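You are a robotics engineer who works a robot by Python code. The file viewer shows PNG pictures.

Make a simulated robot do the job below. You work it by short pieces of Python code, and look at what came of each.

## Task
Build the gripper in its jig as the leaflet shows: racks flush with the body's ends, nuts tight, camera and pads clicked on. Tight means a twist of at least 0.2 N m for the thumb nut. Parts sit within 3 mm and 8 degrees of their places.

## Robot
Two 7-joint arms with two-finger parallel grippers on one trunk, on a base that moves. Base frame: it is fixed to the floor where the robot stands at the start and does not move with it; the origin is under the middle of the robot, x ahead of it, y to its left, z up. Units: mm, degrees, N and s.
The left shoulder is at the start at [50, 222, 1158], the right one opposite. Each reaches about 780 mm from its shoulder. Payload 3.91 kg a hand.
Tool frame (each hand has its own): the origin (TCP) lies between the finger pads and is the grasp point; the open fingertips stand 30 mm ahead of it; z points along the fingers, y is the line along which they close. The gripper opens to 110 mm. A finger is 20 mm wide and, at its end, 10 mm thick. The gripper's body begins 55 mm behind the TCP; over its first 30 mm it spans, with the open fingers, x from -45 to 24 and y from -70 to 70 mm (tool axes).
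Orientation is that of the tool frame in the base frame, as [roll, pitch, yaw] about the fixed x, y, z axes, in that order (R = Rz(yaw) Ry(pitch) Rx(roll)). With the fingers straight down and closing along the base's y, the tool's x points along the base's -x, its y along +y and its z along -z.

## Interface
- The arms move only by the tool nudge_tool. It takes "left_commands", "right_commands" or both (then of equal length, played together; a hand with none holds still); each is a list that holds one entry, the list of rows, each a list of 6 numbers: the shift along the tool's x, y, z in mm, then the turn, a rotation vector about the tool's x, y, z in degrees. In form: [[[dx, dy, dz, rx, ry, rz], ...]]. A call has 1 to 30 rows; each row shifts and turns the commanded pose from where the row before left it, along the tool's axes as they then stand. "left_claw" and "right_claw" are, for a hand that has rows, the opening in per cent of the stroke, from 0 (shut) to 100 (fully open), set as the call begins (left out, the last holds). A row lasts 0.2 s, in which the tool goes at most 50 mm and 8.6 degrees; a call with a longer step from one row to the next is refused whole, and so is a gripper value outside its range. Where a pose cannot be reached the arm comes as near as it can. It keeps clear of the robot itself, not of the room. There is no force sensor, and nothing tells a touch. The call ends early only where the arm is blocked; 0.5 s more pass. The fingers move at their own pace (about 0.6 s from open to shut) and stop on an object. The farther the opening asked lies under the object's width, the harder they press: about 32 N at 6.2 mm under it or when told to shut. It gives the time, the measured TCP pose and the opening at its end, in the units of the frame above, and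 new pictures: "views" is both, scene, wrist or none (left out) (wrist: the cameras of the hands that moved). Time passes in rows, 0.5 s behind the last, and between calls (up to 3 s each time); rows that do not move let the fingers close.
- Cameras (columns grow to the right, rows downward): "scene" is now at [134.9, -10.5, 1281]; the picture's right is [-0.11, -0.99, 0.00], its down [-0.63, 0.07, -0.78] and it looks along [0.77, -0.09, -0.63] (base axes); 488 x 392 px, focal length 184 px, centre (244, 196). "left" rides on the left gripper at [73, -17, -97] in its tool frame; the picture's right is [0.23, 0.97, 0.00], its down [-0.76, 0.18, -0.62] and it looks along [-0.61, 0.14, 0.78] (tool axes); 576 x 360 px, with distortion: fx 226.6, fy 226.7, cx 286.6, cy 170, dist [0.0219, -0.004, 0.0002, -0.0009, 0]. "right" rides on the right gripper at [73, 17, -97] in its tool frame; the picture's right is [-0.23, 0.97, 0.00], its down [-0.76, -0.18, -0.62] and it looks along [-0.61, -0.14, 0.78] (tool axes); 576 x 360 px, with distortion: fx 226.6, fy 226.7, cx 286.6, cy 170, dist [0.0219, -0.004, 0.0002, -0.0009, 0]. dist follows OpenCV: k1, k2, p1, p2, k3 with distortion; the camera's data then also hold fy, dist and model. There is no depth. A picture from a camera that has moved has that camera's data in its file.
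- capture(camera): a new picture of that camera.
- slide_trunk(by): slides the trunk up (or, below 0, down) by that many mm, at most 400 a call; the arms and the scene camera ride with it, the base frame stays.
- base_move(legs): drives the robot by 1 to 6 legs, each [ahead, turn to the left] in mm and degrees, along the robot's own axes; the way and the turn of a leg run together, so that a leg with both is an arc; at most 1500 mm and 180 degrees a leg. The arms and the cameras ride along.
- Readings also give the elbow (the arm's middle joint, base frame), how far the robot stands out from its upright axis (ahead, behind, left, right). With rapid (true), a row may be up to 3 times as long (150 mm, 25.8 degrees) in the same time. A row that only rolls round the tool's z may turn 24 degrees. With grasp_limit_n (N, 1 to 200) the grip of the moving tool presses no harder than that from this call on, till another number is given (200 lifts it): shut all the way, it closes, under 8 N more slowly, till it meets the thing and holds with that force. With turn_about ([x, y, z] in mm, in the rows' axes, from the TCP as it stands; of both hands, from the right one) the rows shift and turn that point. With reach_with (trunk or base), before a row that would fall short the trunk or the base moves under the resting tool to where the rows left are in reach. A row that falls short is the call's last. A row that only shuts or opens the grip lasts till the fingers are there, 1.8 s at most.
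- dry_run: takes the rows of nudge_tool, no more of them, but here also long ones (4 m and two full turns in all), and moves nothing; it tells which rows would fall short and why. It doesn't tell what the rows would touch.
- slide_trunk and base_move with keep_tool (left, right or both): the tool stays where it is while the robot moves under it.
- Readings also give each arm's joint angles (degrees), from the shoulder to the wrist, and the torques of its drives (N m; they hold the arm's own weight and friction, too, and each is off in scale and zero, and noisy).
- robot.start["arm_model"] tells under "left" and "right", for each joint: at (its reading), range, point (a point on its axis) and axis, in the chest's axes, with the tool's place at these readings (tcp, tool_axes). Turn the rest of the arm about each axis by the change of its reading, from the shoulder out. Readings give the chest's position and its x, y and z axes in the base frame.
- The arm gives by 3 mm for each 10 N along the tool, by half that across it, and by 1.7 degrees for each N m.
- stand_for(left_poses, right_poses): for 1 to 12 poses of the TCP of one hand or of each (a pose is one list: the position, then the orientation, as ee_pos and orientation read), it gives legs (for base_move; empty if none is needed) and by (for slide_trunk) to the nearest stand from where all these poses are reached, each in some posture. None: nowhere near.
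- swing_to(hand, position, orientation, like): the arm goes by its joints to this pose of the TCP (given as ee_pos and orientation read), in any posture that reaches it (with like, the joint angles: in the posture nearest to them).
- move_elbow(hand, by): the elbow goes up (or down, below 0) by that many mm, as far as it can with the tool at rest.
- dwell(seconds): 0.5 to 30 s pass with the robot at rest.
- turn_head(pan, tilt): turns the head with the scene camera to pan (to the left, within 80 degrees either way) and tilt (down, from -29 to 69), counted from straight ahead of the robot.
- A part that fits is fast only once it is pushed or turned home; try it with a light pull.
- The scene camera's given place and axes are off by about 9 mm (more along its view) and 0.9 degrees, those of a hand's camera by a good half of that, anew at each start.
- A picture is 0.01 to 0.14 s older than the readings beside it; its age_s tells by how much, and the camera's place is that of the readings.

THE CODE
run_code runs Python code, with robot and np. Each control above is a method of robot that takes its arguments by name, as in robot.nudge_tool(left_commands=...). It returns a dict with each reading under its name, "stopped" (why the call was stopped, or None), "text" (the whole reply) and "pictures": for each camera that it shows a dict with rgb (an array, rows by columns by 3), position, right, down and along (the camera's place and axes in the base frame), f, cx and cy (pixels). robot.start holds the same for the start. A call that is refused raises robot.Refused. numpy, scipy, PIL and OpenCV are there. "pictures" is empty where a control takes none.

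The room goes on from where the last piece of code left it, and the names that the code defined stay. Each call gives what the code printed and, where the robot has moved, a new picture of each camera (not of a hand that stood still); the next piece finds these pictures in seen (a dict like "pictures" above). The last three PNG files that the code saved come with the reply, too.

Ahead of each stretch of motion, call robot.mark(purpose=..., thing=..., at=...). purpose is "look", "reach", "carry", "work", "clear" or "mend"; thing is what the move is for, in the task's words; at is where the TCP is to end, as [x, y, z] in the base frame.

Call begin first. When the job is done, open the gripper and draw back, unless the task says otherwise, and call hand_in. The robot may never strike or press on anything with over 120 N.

Request:
begin()

```text
The code runs in /workdir/runs/start0.
time_s: 0.0
left_ee_pos: [484.0, 173.0, 1118.2]
left_orientation: [-180.0, 0.1, 180.0]
left_finger_gap: 109.9
left_joint angles: [113.6, 34.9, -96.9, 84.0, -71.6, 98.6, -130.6]
left_joint torques: [11.66, -0.74, 5.56, -1.49, -0.15, -0.07, 0.11]
left_elbow: [283.6, 376.1, 1258.2]
right_ee_pos: [319.7, -117.9, 1126.5]
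right_orientation: [-179.9, 0.0, 180.0]
right_finger_gap: 109.9
right_joint angles: [94.7, 34.5, -60.9, 119.3, -69.6, 115.2, -89.5]
right_joint torques: [10.79, -0.08, 4.98, -1.43, 0.03, -0.03, 0.02]
right_elbow: [306.1, -375.9, 1189.5]
trunk travel left (down, up): [-400.0, 82.0]
robot x, y, heading: [-2.3, 1.8, -0.2]
stands out: [532.0, 293.0, 442.0, 445.0]
chest position: [-0.0, -1.1, 1158.8]
chest axes: [[1.0, 0.0, 0.0], [0.0, 1.0, 0.0], [0.0, 0.0, 1.0]]
head pan, tilt: [-6.3, 39.1]
at 0 s; pictures: scene, right, left
```

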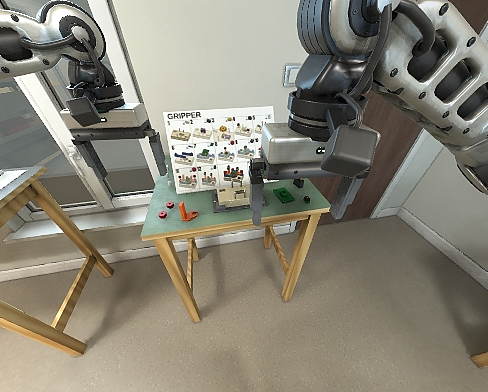

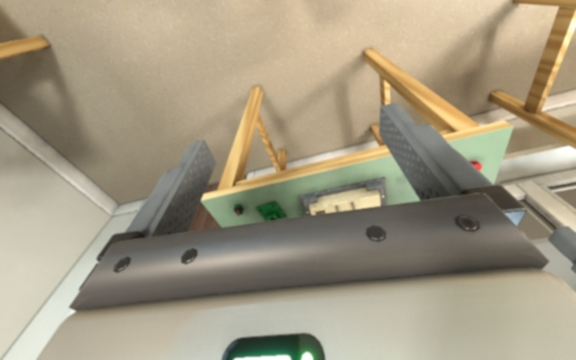

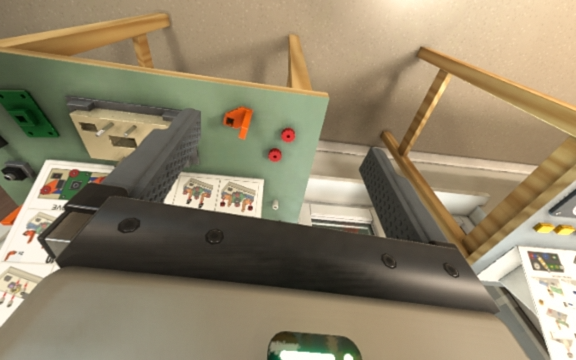

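```python
import cv2, os, json
from PIL import Image
print(robot.start.keys())
for k,v in robot.start.items():
    if k not in ('pictures','text'): print(k, v)
P=robot.start['pictures']
for c in P:
    print(c, {k:(v if k!='rgb' else v.shape) for k,v in P[c].items()})
def save(name,rgb,box=None,s=1,interp=cv2.INTER_CUBIC):
    a=rgb
    if box is not None:
        x0,y0,x1,y1=box; a=a[y0:y1,x0:x1]
    a=cv2.resize(np.ascontiguousarray(a),None,fx=s,fy=s,interpolation=interp)
    Image.fromarray(a).save(name)
save('a.png',P['scene']['rgb'],(130,90,340,250),6)
save('b.png',P['left']['rgb'],(0,40,340,330),4)
print(os.getcwd(), os.listdir('.'))
```

```text
dict_keys(['stopped', 'text', 'time_s', 'left_ee_pos', 'left_orientation', 'left_finger_gap', 'left_joint angles', 'left_joint torques', 'left_elbow', 'right_ee_pos', 'right_orientation', 'right_finger_gap', 'right_joint angles', 'right_joint torques', 'right_elbow', 'trunk travel left (down, up)', 'robot x, y, heading', 'stands out', 'chest position', 'chest axes', 'head pan, tilt', 'pictures', 'arm_model'])
stopped None
time_s 0.0
left_ee_pos [484.0, 173.0, 1118.2]
left_orientation [-180.0, 0.1, 180.0]
left_finger_gap 109.9
left_joint angles [113.6, 34.9, -96.9, 84.0, -71.6, 98.6, -130.6]
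left_joint torques [11.66, -0.74, 5.56, -1.49, -0.15, -0.07, 0.11]
left_elbow [283.6, 376.1, 1258.2]
right_ee_pos [319.7, -117.9, 1126.5]
right_orientation [-179.9, 0.0, 180.0]
right_finger_gap 109.9
right_joint angles [94.7, 34.5, -60.9, 119.3, -69.6, 115.2, -89.5]
right_joint torques [10.79, -0.08, 4.98, -1.43, 0.03, -0.03, 0.02]
right_elbow [306.1, -375.9, 1189.5]
trunk travel left (down, up) [-400.0, 82.0]
robot x, y, heading [-2.3, 1.8, -0.2]
stands out [532.0, 293.0, 442.0, 445.0]
chest position [-0.0, -1.1, 1158.8]
chest axes [[1.0, 0.0, 0.0], [0.0, 1.0, 0.0], [0.0, 0.0, 1.0]]
head pan, tilt [-6.3, 39.1]
arm_model {'left': {'at': [113.63, 34.87, -96.9, 83.99, -71.57, 98.65, -130.64], 'range': [[-66.0, 170.0], [-23.0, 147.0], [-147.0, 147.0], [2.0, 144.0], [-164.0, 164.0], [-115.0, 115.0], [-172.0, 172.0]], 'point': [[50.0, 157.8, 0.0], [50.0, 222.2, 0.0], [117.1, 273.3, 29.4], [285.1, 376.1, 100.2], [358.2, 320.0, 120.4], [484.2, 173.1, 150.0], [484.4, 173.2, 95.0]], 'axis': [[0.0, -1.0, 0.0], [-0.4007, 0.0, 0.9162], [-0.7517, -0.5717, -0.3288], [0.3349, 0.0986, -0.9371], [-0.6437, 0.7502, -0.1511], [0.7587, 0.6515, 0.0022], [-0.0022, -0.0009, 1.0]], 'slides': [False, False, False, False, False, False, False], 'tcp': [484.6, 173.3, -40.0], 'tool_axes': [[-1.0, -0.0002, -0.0022], [-0.0002, 1.0, 0.0009], [0.0022, 0.0009, -1.0]]}, 'right': {'at': [94.67, 34.5, -60.87, 119.35, -69.55, 115.16, -89.53], 'range': [[-66.0, 170.0], [-23.0, 147.0], [-147.0, 147.0], [2.0, 144.0], [-164.0, 164.0], [-115.0, 115.0], [-172.0, 172.0]], 'point': [[50.0, -157.8, 0.0], [50.0, -222.2, 0.0], [123.3, -272.8, 6.0], [303.5, -376.4, 30.5], [321.6, -295.8, 76.0], [320.2, -118.6, 159.2], [320.2, -118.6, 104.2]], 'axis': [[0.0, -1.0, 0.0], [0.0814, 0.0, -0.9967], [0.8214, -0.5665, 0.0671], [-0.3459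, -0.4012, 0.8481], [-0.0072, 0.9051, 0.4252], [-1.0, -0.0081, 0.0002], [-0.0002, 0.0, -1.0]], 'slides': [False, False, False, False, False, False, False], 'tcp': [320.2, -118.6, -30.8], 'tool_axes': [[-1.0, 0.0001, 0.0002], [0.0001, 1.0, 0.0], [-0.0002, 0.0, -1.0]]}}
scene {'position': array([ 134.9,  -10.5, 1281. ]), 'right': array([-0.1101, -0.9939,  0.    ]), 'down': array([-0.6272,  0.0695, -0.7758]), 'along': array([ 0.771 , -0.0854, -0.631 ]), 'f': 183.7, 'cx': 244.0, 'cy': 196.0, 'age_s': 0.036, 'rgb': (392, 488, 3)}
right {'position': array([ 246.3, -100.2, 1222.9]), 'right': array([ 0.2273,  0.9738, -0.0011]), 'down': array([ 0.7617, -0.1771,  0.6233]), 'along': array([ 0.6067, -0.1426, -0.7821]), 'f': 226.6, 'cx': 286.6, 'cy': 170.0, 'fy': 226.7, 'dist': array([ 0.0219, -0.004 ,  0.0002, -0.0009,  0.    ]), 'model': 'radial', 'age_s': 0.024, 'rgb': (360, 576, 3)}
left {'position': array([ 410.7,  155.6, 1214.7]), 'right': array([-0.2287,  0.9735, -0.0015]), 'down': array([0.7589, 0.1792, 0.6261]), 'along': array([ 0.6098,  0.1421, -0.7797]), 'f': 226.6, 'cx': 286.6, 'cy': 170.0, 'fy': 226.7, 'dist': array([ 0.0219, -0.004 ,  0.0002, -0.0009,  0.    ]), 'model': 'radial', 'age_s': 0.049, 'rgb': (360, 576, 3)}
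/workdir/runs/start0 ['now.json', '.link', '.new', 'a.png', '.mark', '.shown', 'printed.txt', 'pics', 'b.png']
at 0 s; pictures: a.png, b.png
```

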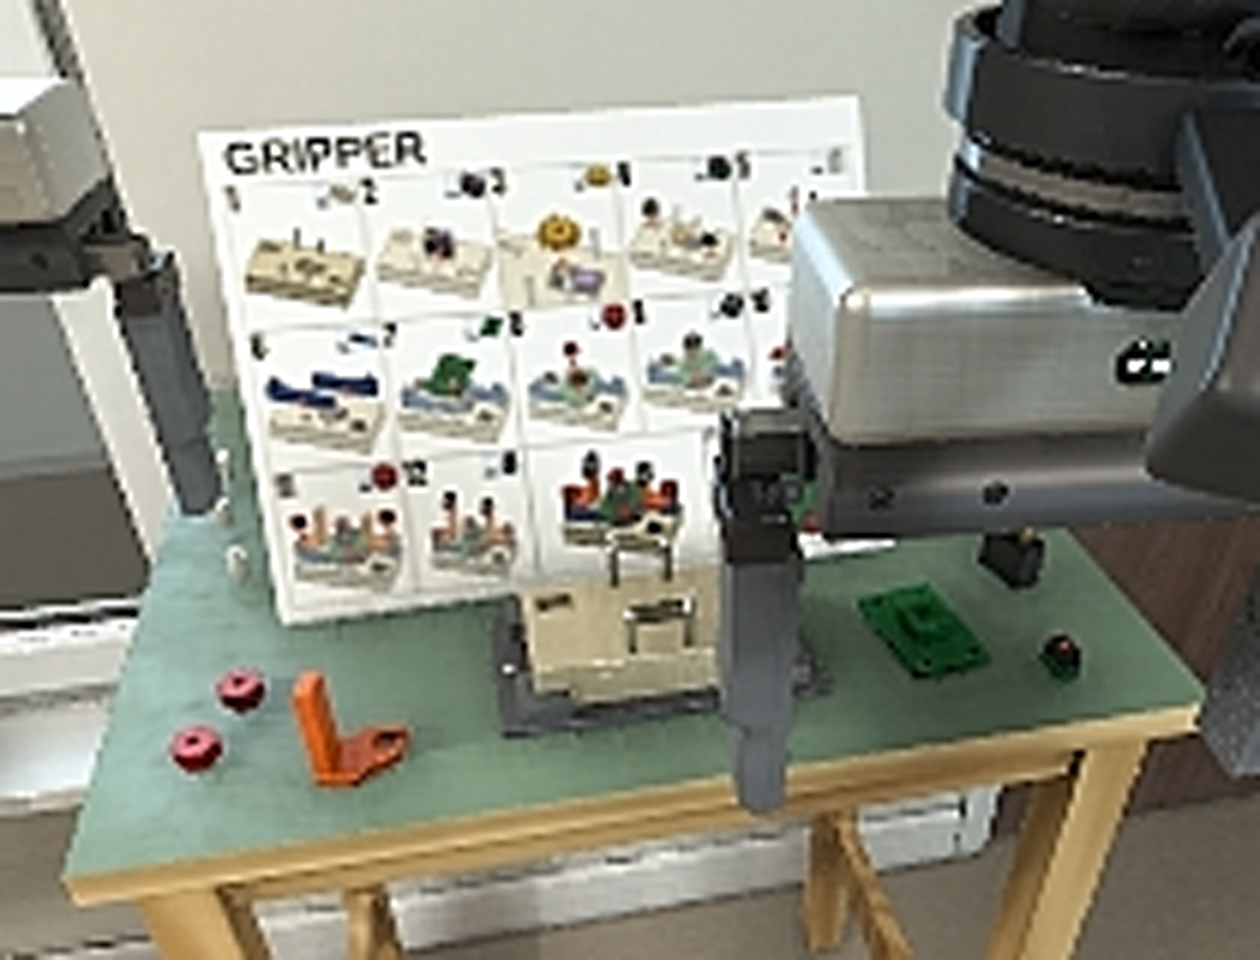

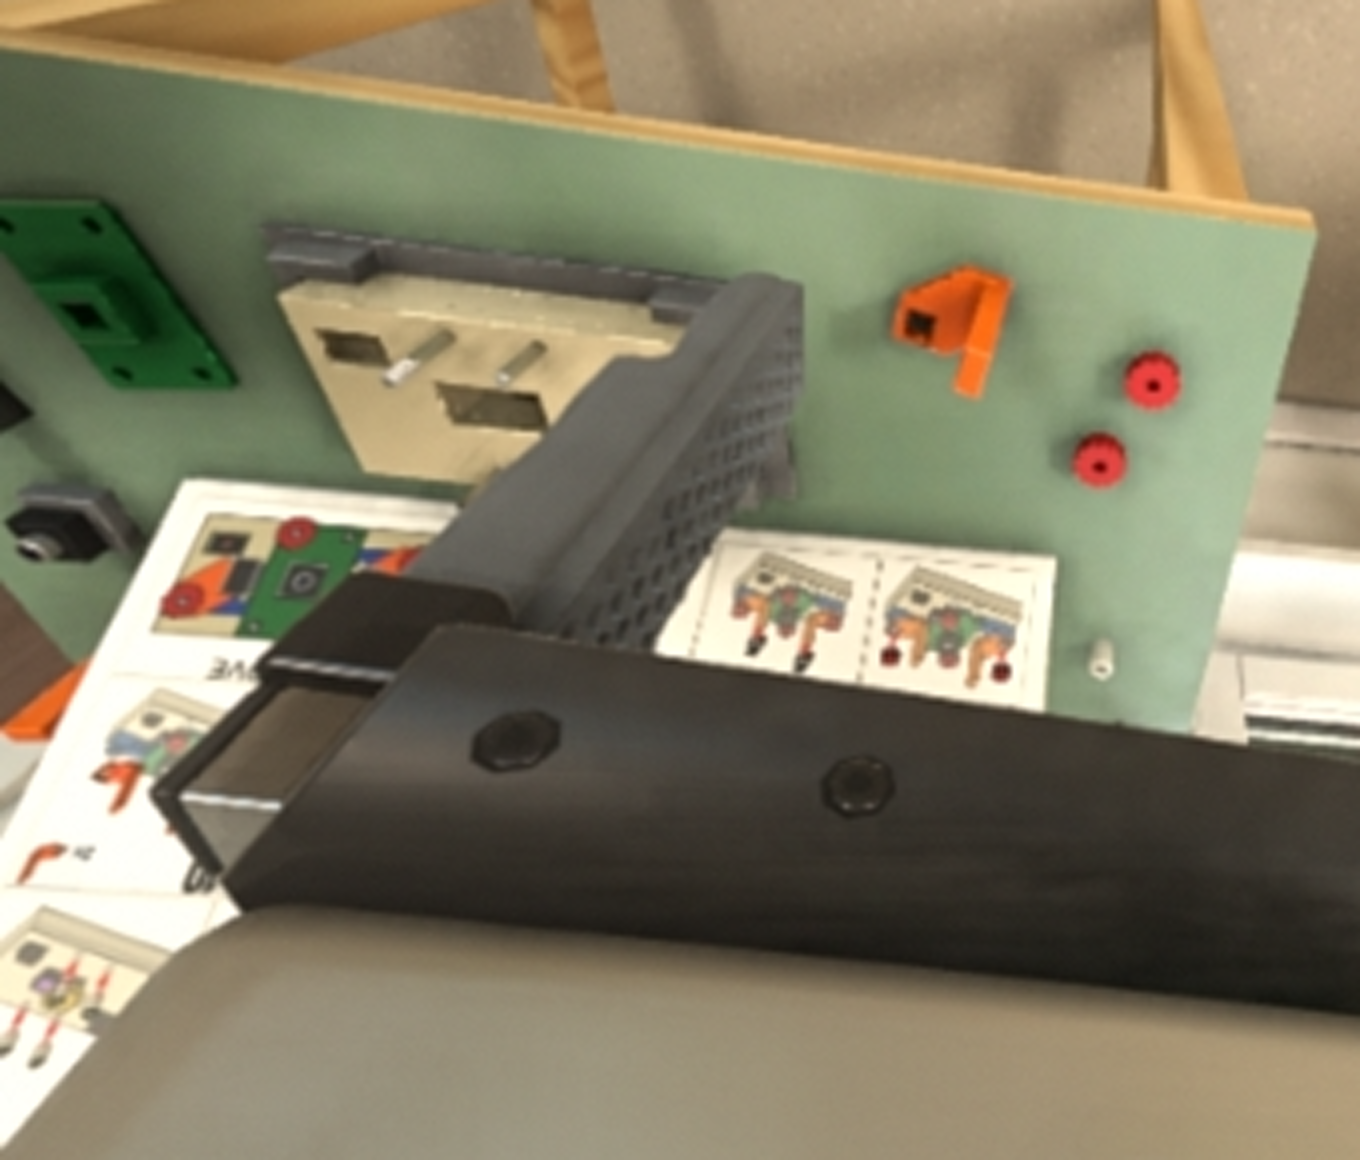

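```python
from scipy.spatial.transform import Rotation as Rot
np.set_printoptions(precision=1,suppress=True,linewidth=160)
def ray(p,u,v):
    if 'dist' in p and p.get('dist') is not None:
        K=np.array([[p['f'],0,p['cx']],[0,p['fy'],p['cy']],[0,0,1]])
        x,y=cv2.undistortPoints(np.array([[[u,v]]],float),K,np.array(p['dist'],float))[0,0]
    else:
        x=(u-p['cx'])/p['f']; y=(v-p['cy'])/p['f']
    d=np.array(p['along'])+x*np.array(p['right'])+y*np.array(p['down'])
    return np.array(p['position'],float), d/np.linalg.norm(d)
def onz(p,u,v,z):
    o,d=ray(p,u,v); return o+d*(z-o[2])/d[2]
def proj(p,X):
    X=np.atleast_2d(np.array(X,float))-np.array(p['position'])
    c=np.stack([X@np.array(p['right']),X@np.array(p['down']),X@np.array(p['along'])],1)
    x=c[:,0]/c[:,2]; y=c[:,1]/c[:,2]
    if 'dist' in p and p.get('dist') is not None:
        k1,k2,p1,p2,k3=p['dist']; r2=x*x+y*y; g=1+k1*r2+k2*r2*r2+k3*r2**3
        xd=x*g+2*p1*x*y+p2*(r2+2*x*x); yd=y*g+p1*(r2+2*y*y)+2*p2*x*y
        return np.stack([p['f']*xd+p['cx'],p['fy']*yd+p['cy']],1)
    return np.stack([p['f']*x+p['cx'],p['f']*y+p['cy']],1)
def tri(obs):
    A=np.zeros((3,3));b=np.zeros(3);rs=[]
    for p,u,v in obs:
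        o,d=ray(p,u,v); M=np.eye(3)-np.outer(d,d); A+=M;b+=M@o; rs.append((o,M))
    X=np.linalg.solve(A,b)
    return X,[round(float(np.linalg.norm(M@(X-o))),1) for o,M in rs]
S0,L0,R0=P['scene'],P['left'],P['right']
print('nutA',tri([(S0,162.8,214.2),(L0,288.2,135)]))
print('nutB',tri([(S0,170.3,204.5),(L0,275,155)]))
print('corner',tri([(S0,141,236),(L0,328.5,94),(R0,513,125)]))
print('corner R',tri([(S0,330.5,206),(R0,201,200)]))
print('leaf corner',tri([(S0,177,194),(L0,264,179)]))
print('spacer',tri([(S0,169.3,184),(L0,275.3,204.5)]))
save('a.png',L0['rgb'],(400,120,576,360),5)
save('b.png',R0['rgb'],(180,110,520,240),4)
save('c.png',S0['rgb'],(0,130,130,260),7)
```

```text
nutA (array([620.3, 213.6, 832.5]), [6.7, 6.7])
nutB (array([670.9, 198.2, 832.3]), [7.3, 7.3])
corner (array([529.6, 258.8, 837.1]), [7.0, 3.3, 5.8])
corner R (array([ 614.6, -405.4,  809.2]), [8.5, 8.5])
leaf corner (array([744.8, 188.1, 824.6]), [8.6, 8.6])
spacer (array([810.4, 228.6, 832.7]), [10.2, 10.2])
at 0 s; pictures: a.png, b.png, c.png
```

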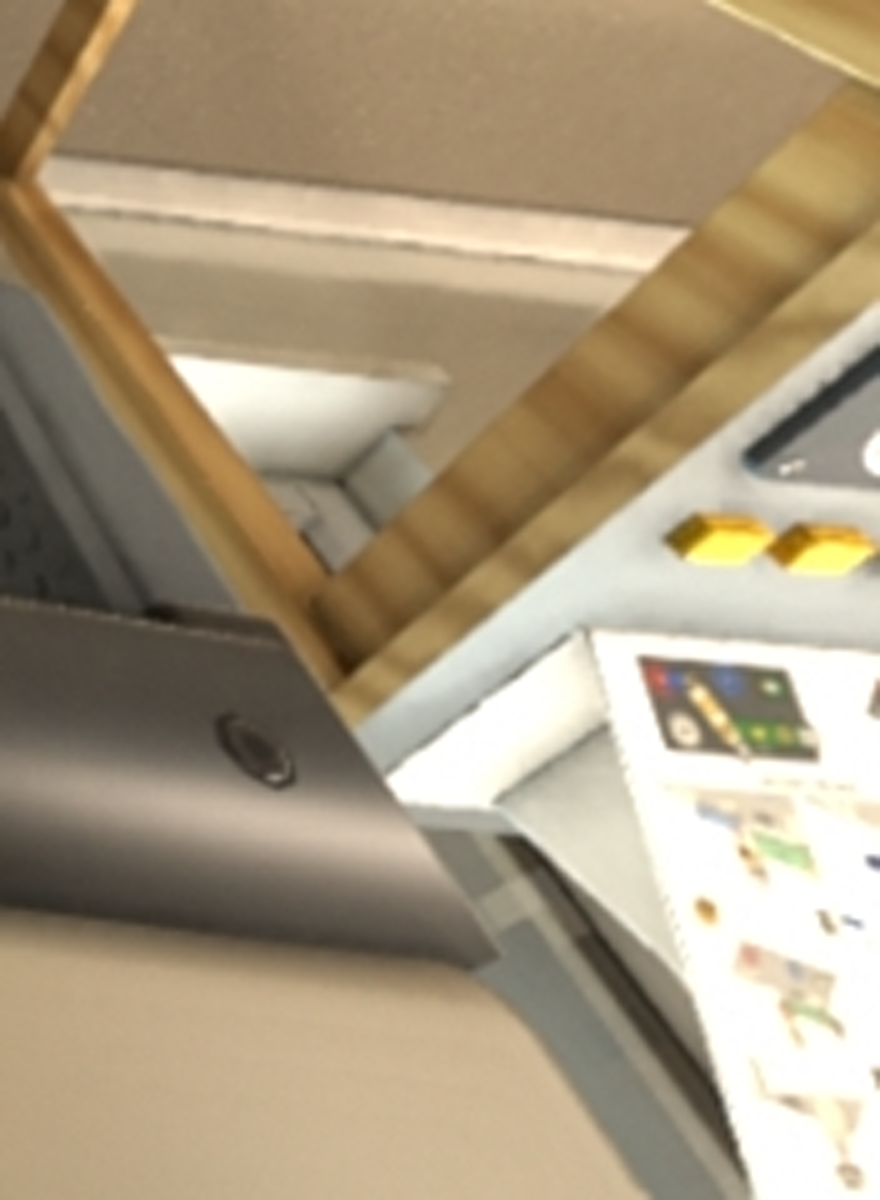

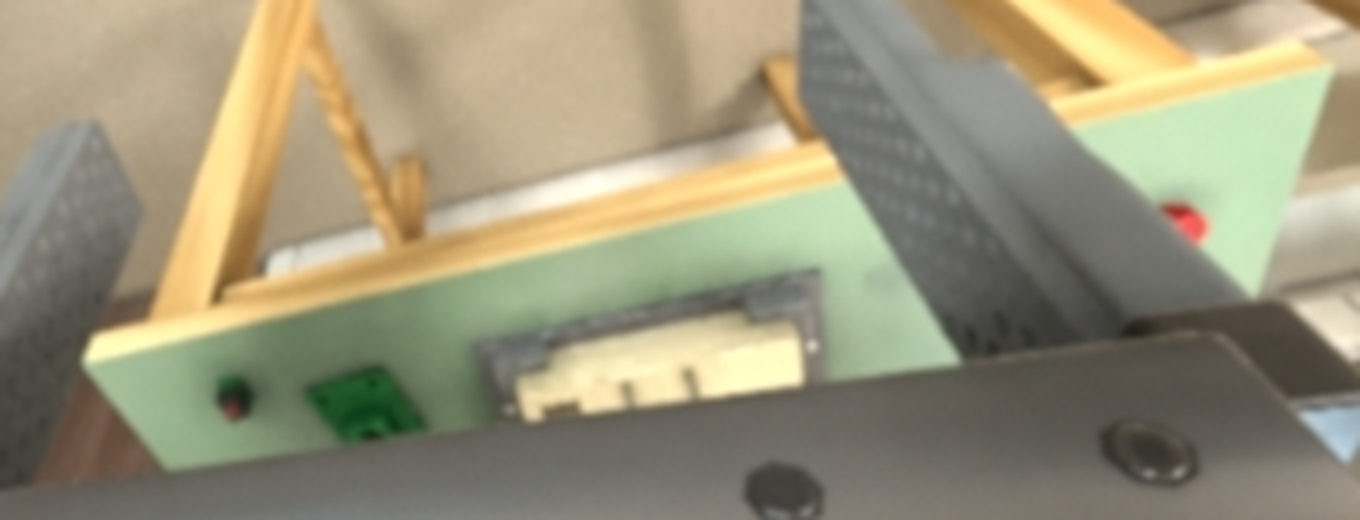

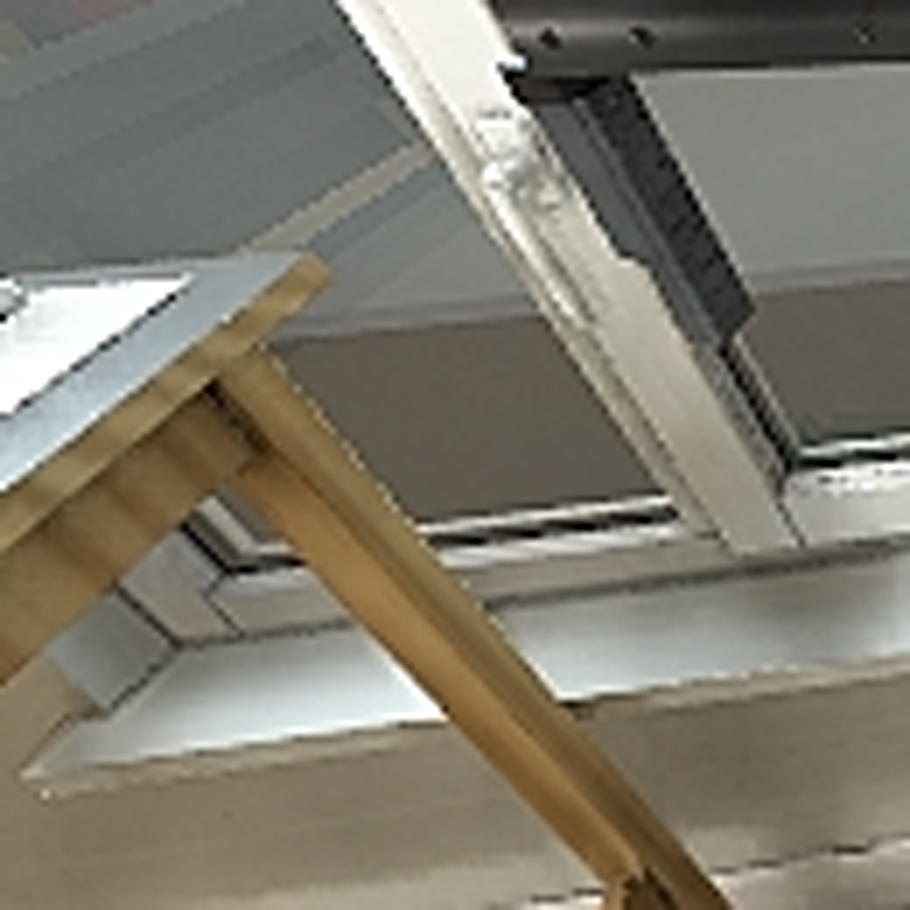

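```python
for z in (815,825,835):
    print('z',z)
    for n,u,v in [('BL',177,194),('BR',279,181),('tabFL',141,236),('tabFR',330.5,205),('tabBL',166,154),('jigFL',214,212.5),('jigFR',268.5,205),('cover',284,195),('motor?',298.5,186),('cam',307,202),('finger',186,219)]:
        print('  S',n,onz(S0,u,v,z))
    for n,u,v in [('BL',264,179),('BR',46.2,160.5),('tabFL',328.5,97),('jigFR',66,97),('cover',22,114),('motor',18,172),('finger',243,114)]:
        print('  L',n,onz(L0,u,v,z))
BL=onz(S0,177,194,825);BR=onz(S0,279,181,825)
e=(BR-BL)/np.linalg.norm(BR-BL)
for B,(u,v) in ((BL,(163.2,112)),(BR,(273,106.3))):
    o,d=ray(S0,u,v); t=((B-o)@e)/(d@e); print(o+t*d, B)
```

```text
z 815
  S BL [747.2 196.4 815. ]
  S BR [ 792.7 -240.7  815. ]
  S tabFL [540.5 273.2 815. ]
  S tabFR [ 614.4 -393.6  815. ]
  S tabBL [1122.3  319.   815. ]
  S jigFL [622.2  44.8 815. ]
  S jigFR [ 640.3 -159.9  815. ]
  S cover [ 692.8 -235.2  815. ]
  S motor? [ 746.3 -314.5  815. ]
  S cam [ 641.  -311.5  815. ]
  S finger [600.3 141.2 815. ]
  L BL [761.7 183.2 815. ]
  L BR [ 816.3 -279.9  815. ]
  L tabFL [542.6 263.2 815. ]
  L jigFR [ 651.5 -189.6  815. ]
  L cover [ 706.2 -278.8  815. ]
  L motor [ 866.2 -352.3  815. ]
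  L finger [610.5 117.6 815. ]
z 825
  S BL [734.  191.9 825. ]
  S BR [ 778.5 -235.8  825. ]
  S tabFL [531.7 267.1 825. ]
  S tabFR [ 604.1 -385.4  825. ]
  S tabBL [1101.1  311.9  825. ]
  S jigFL [611.7  43.6 825. ]
  S jigFR [ 629.5 -156.7  825. ]
  S cover [ 680.9 -230.4  825. ]
  S motor? [ 733.2 -307.9  825. ]
  S cam [ 630.1 -305.1  825. ]
  S finger [590.3 138.  825. ]
  L BL [752.9 182.5 825. ]
  L BR [ 806.2 -269.   825. ]
  L tabFL [539.3 260.5 825. ]
  L jigFR [ 645.5 -181.   825. ]
  L cover [ 698.8 -267.9  825. ]
  L motor [ 854.8 -339.6  825. ]
  L finger [605.5 118.5 825. ]
z 835
  S BL [720.9 187.5 835. ]
  S BR [ 764.4 -230.8  835. ]
  S tabFL [523. 261. 835.]
  S tabFR [ 593.8 -377.2  835. ]
  S tabBL [1079.9  304.8  835. ]
  S jigFL [601.2  42.4 835. ]
  S jigFR [ 618.6 -153.5  835. ]
  S cover [ 668.9 -225.5  835. ]
  S motor? [ 720.1 -301.4  835. ]
  S cam [ 619.2 -298.6  835. ]
  S finger [580.3 134.7 835. ]
  L BL [744.1 181.8 835. ]
  L BR [ 796.1 -258.2  835. ]
  L tabFL [536.  257.9 835. ]
  L jigFR [ 639.5 -172.4  835. ]
  L cover [ 691.5 -257.1  835. ]
  L motor [ 843.4 -326.9  835. ]
  L finger [600.5 119.5 835. ]
[ 891.2  208.3 1092.1] [734.  191.9 825. ]
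[ 936.3 -219.4 1090.3] [ 778.5 -235.8  825. ]
at 0 s; pictures: none, as the robot has not moved
```

```python
robot.mark(purpose='look',thing='the parts of the gripper',at=[319.7,-117.9,1126.5])
r=robot.turn_head(pan=-65,tilt=35)
print(r['text'])
S1=r['pictures']['scene']
save('a.png',S1['rgb'],None,3)
```

```text
time_s: 1.7
left_ee_pos: [484.1, 173.0, 1118.2]
left_orientation: [179.9, 0.1, 180.0]
left_finger_gap: 109.9
left_joint angles: [113.6, 34.9, -96.9, 84.0, -71.6, 98.6, -130.6]
left_joint torques: [12.16, -1.39, 4.68, -1.25, -0.08, -0.01, 0.12]
left_elbow: [283.6, 376.1, 1258.2]
right_ee_pos: [319.7, -117.9, 1126.5]
right_orientation: [-179.9, 0.0, 180.0]
right_finger_gap: 109.9
right_joint angles: [94.7, 34.5, -60.9, 119.3, -69.6, 115.2, -89.5]
right_joint torques: [10.46, -0.22, 4.76, -1.6, 0.03, -0.04, 0.03]
right_elbow: [306.1, -375.9, 1189.5]
trunk travel left (down, up): [-400.0, 82.0]
robot x, y, heading: [-2.3, 1.8, -0.2]
stands out: [532.0, 293.0, 442.0, 445.0]
chest position: [-0.0, -1.1, 1158.8]
chest axes: [[1.0, 0.0, 0.0], [0.0, 1.0, 0.0], [0.0, 0.0, 1.0]]
head pan, tilt: [-65.1, 35.1]
at 2 s; pictures: scene, a.png
```

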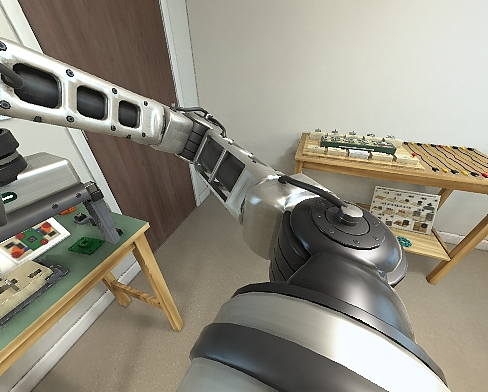

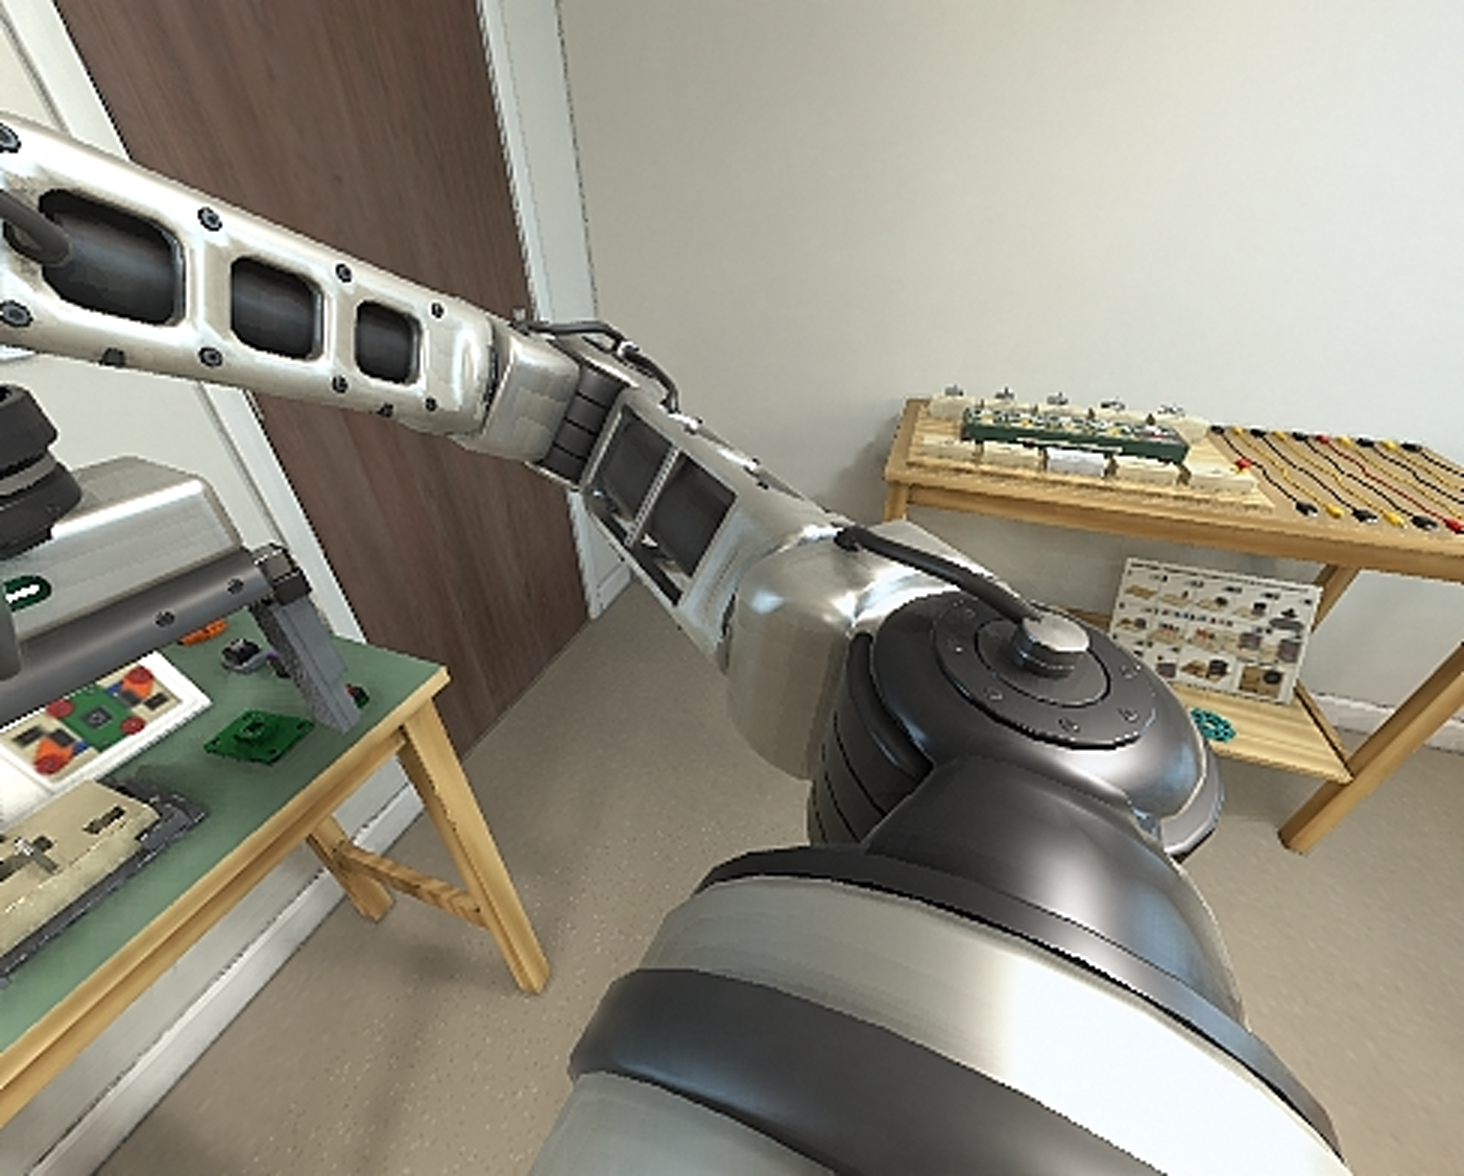

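```python
r=robot.turn_head(pan=0,tilt=55)
S2=r['pictures']['scene']
save('a.png',S2['rgb'],None,3)
print({k:v for k,v in S2.items() if k!='rgb'})
for lp,rp in [([[690,-50,880,180,0,186],[620,213,850,180,0,186],[900,240,850,180,0,186]],[[690,-50,880,180,0,186],[630,-320,850,180,0,186],[950,-330,850,180,0,186]]),
  ([[690,-50,880,180,0,186],[620,213,850,180,0,186],[1000,260,850,180,0,186]],[[690,-50,880,180,0,186],[630,-320,850,180,0,186],[1050,-330,850,180,0,186]]),
  ([[690,-50,880,180,0,186]],[[690,-50,880,180,0,186]])]:
    print(robot.stand_for(left_poses=lp,right_poses=rp))
```

```text
{'position': array([ 119.6,   -0.1, 1256.8]), 'right': array([-0., -1.,  0.]), 'down': array([-0.8,  0. , -0.6]), 'along': array([ 0.6, -0. , -0.8]), 'f': 183.7, 'cx': 244.0, 'cy': 196.0, 'age_s': 0.053}
{'stopped': None, 'text': 'legs: [[0.0, -11.3], [382.4, 0.0], [0.0, 11.3]]\nby: 0.0', 'legs': [[0.0, -11.3], [382.4, 0.0], [0.0, 11.3]], 'by': 0.0, 'pictures': {}}
{'stopped': None, 'text': 'legs: None\nby: None', 'legs': None, 'by': None, 'pictures': {}}
{'stopped': None, 'text': 'legs: [[300.0, 0.0]]\nby: 0.0', 'legs': [[300.0, 0.0]], 'by': 0.0, 'pictures': {}}
at 3 s; pictures: scene, a.png
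```

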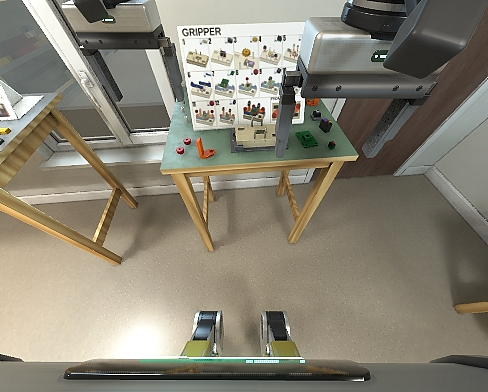

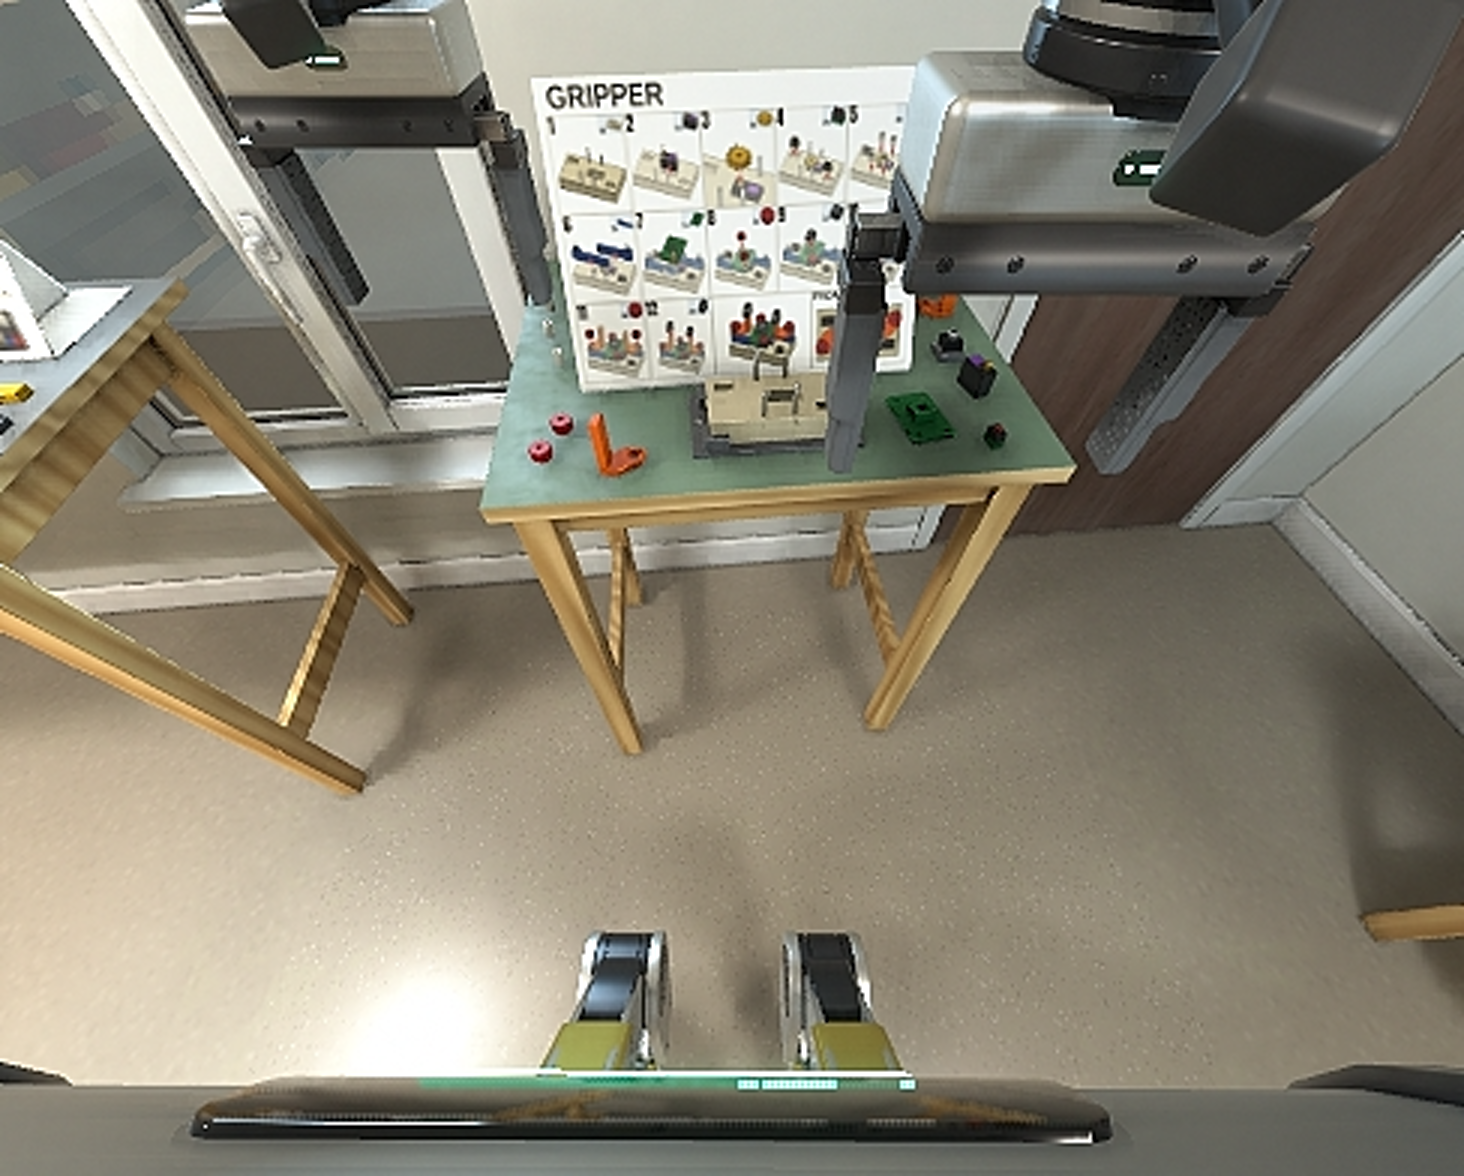

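```python
from scipy.spatial.transform import Slerp
RD=np.diag([-1.,1,-1])
def Rz(a): return Rot.from_euler('z',a,degrees=True).as_matrix()
def Ry(a): return Rot.from_euler('y',a,degrees=True).as_matrix()
def Rx(a): return Rot.from_euler('x',a,degrees=True).as_matrix()
def ori(yaw=0,tilt=0,side=0): return Rz(yaw)@Ry(-tilt)@Rx(side)@RD
def eul(R): return Rot.from_matrix(R).as_euler('xyz',degrees=True)
ST=dict(r)
LOG=[]
def upd(r):
    global ST
    if 'left_ee_pos' in r: ST=dict(r); LOG.append({k:v for k,v in r.items() if k not in('pictures','text')})
    return r
def pose(h,r=None):
    r=r or ST
    return np.array(r[h+'_ee_pos'],float), Rot.from_euler('xyz',r[h+'_orientation'],degrees=True).as_matrix()
def rows_from(p0,R0_,poses):
    rows=[]
    for p,R in poses:
        d=R0_.T@(p-p0); w=Rot.from_matrix(R0_.T@R).as_rotvec(degrees=True)
        rows.append([float(x) for x in np.r_[d,w]]); p0,R0_=p,R
    return rows
def seg(p0,R0_,p1,R1,n,ease=True):
    sl=Slerp([0,1],Rot.from_matrix([R0_,R1])); out=[]
    for i in range(1,n+1):
        t=i/n
        if ease and n>2: t=0.5*t+0.5*(0.5-0.5*np.cos(np.pi*t))
        out.append((p0+(np.array(p1,float)-p0)*t, sl(min(t,1)).as_matrix()))
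    return out
def nrows(p0,R0_,p1,R1,v=35,w=6.3):
    return max(1,int(np.ceil(max(np.linalg.norm(np.array(p1)-p0)/v, np.degrees(Rot.from_matrix(R0_.T@R1).magnitude())/w))))
def show(r=None,hs=('left','right')):
    r=r or ST
    for h in hs:
        print(h,r[h+'_ee_pos'],r[h+'_orientation'],'gap',r[h+'_finger_gap'],'q',r[h+'_joint angles'],'tq',r[h+'_joint torques'],'elb',r[h+'_elbow'])
    print('t',r['time_s'],'stopped',r['stopped'],'base',r['robot x, y, heading'],'chest',r['chest position'])
tg={'left':(np.array([380,280,1118.]),ori(0,15)),'right':(np.array([380,-280,1118.]),ori(0,15))}
n=max(nrows(*pose(h),*tg[h]) for h in tg)
cm={h+'_commands':[rows_from(*pose(h),seg(*pose(h),*tg[h],n))] for h in tg}
print(robot.dry_run(**cm)['text'])
print(tri([(S0,141,236),(S2,160.5,169.5),(L0,328.5,97),(R0,513,127)]))
print(tri([(S0,330.5,205),(S2,358,154.5),(R0,201,201)]))
for z in (825,): print(onz(S2,160.5,169.5,z),onz(S2,358,154.5,z))
for u,v in [(213,250),(292,243),(120,264),(457,311)]: print(onz(S2,u,v,0))
```

```text
every row is in reach
(array([537.1, 266.3, 825.5]), [4.9, 7.6, 6.1, 10.6])
(array([ 632.5, -419.4,  794. ]), [9.0, 1.7, 8.3])
[527.6 266.1 825. ] [ 595.9 -390.7  825. ]
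[546.6 213.8   0. ]
[ 595.6 -341.5    0. ]
[453.8 822.1   0. ]
[  184.5 -1237.2     0. ]
at 3 s; pictures: scene
```

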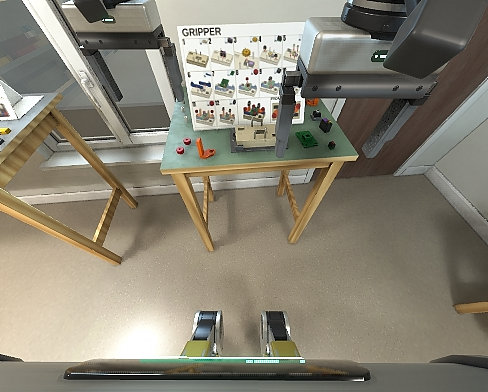

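```python
from scipy.optimize import fsolve, least_squares
def arcs(x0,legs):
    x,y,h=x0
    for s,a in legs:
        a_=np.radians(a); h_=np.radians(h)
        c=s if abs(a_)<1e-9 else 2*s/a_*np.sin(a_/2)
        x+=c*np.cos(h_+a_/2); y+=c*np.sin(h_+a_/2); h+=a
    return np.array([x,y,h])
goal=np.array([355,-84,6.0])
s=fsolve(lambda v: arcs(ST['robot x, y, heading'],[[v[0],v[1]],[v[0],v[2]]])-goal,[190,-30,36])
legs=[[float(s[0]),float(s[1])],[float(s[0]),float(s[2])]]; print(legs)
robot.mark(purpose='look',thing='the parts and the leaflet on the table',at=[380,-280,1118])
upd(robot.nudge_tool(**cm)); show()
robot.mark(purpose='reach',thing='the table with the jig',at=[762,-323,1118])
r=upd(robot.base_move(legs=legs)); show()
V={}
def snap(name,cams=('scene','left','right')):
    V[name]={}
    for c in cams:
        rr=robot.capture(camera=c); p=dict(rr['pictures'][c]); p['cam']=c
        if c!='scene': p['tool']=pose(c); p['gap']=ST[c+'_finger_gap']
        V[name][c]=p
    return V[name]
v=snap('v3')
save('a.png',v['scene']['rgb'],None,3); save('b.png',v['left']['rgb'],(0,0,576,260),3); save('c.png',v['right']['rgb'],(0,0,576,260),3)
```

```text
[[186.35203490928242, -29.69797465048287], [186.35203490928242, 35.897974650482865]]
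left [378.8, 279.6, 1116.3] [-179.8, 15.0, 179.9] gap 109.9 q [121.1, 69.8, -94.5, 121.6, -79.6, 95.9, -127.9] tq [7.58, -4.27, 4.52, -2.32, -0.22, -0.13, 0.2] elb [155.2, 494.7, 1219.2]
right [380.2, -281.5, 1117.0] [-179.9, 15.0, 179.9] gap 109.9 q [105.9, 69.4, -77.1, 121.4, -82.5, 101.6, -127.1] tq [8.7, -2.32, 5.45, -1.78, -0.14, -0.09, 0.07] elb [169.9, -496.9, 1196.2]
t 5.0 stopped None base [-2.3, 1.8, -0.2] chest [-0.2, 0.0, 1156.3]
left [708.6, 233.5, 1116.3] [-179.8, 15.0, -173.9] gap 109.9 q [121.0, 69.8, -94.4, 121.6, -79.6, 95.9, -127.9] tq [6.86, -3.99, 4.88, -2.27, -0.26, -0.24, 0.18] elb [462.0, 423.3, 1221.7]
right [767.6, -326.0, 1116.6] [-180.0, 15.0, -173.6] gap 109.9 q [105.7, 69.6, -76.9, 121.5, -82.5, 101.5, -127.6] tq [7.64, -2.2, 5.23, -1.83, -0.21, -0.17, 0.0] elb [576.3, -559.4, 1191.0]
t 8.9 stopped None base [361.8, -84.6, 6.1] chest [360.0, -85.0, 1157.1]
at 9 s; pictures: scene, right, left, a.png, b.png, c.png
```

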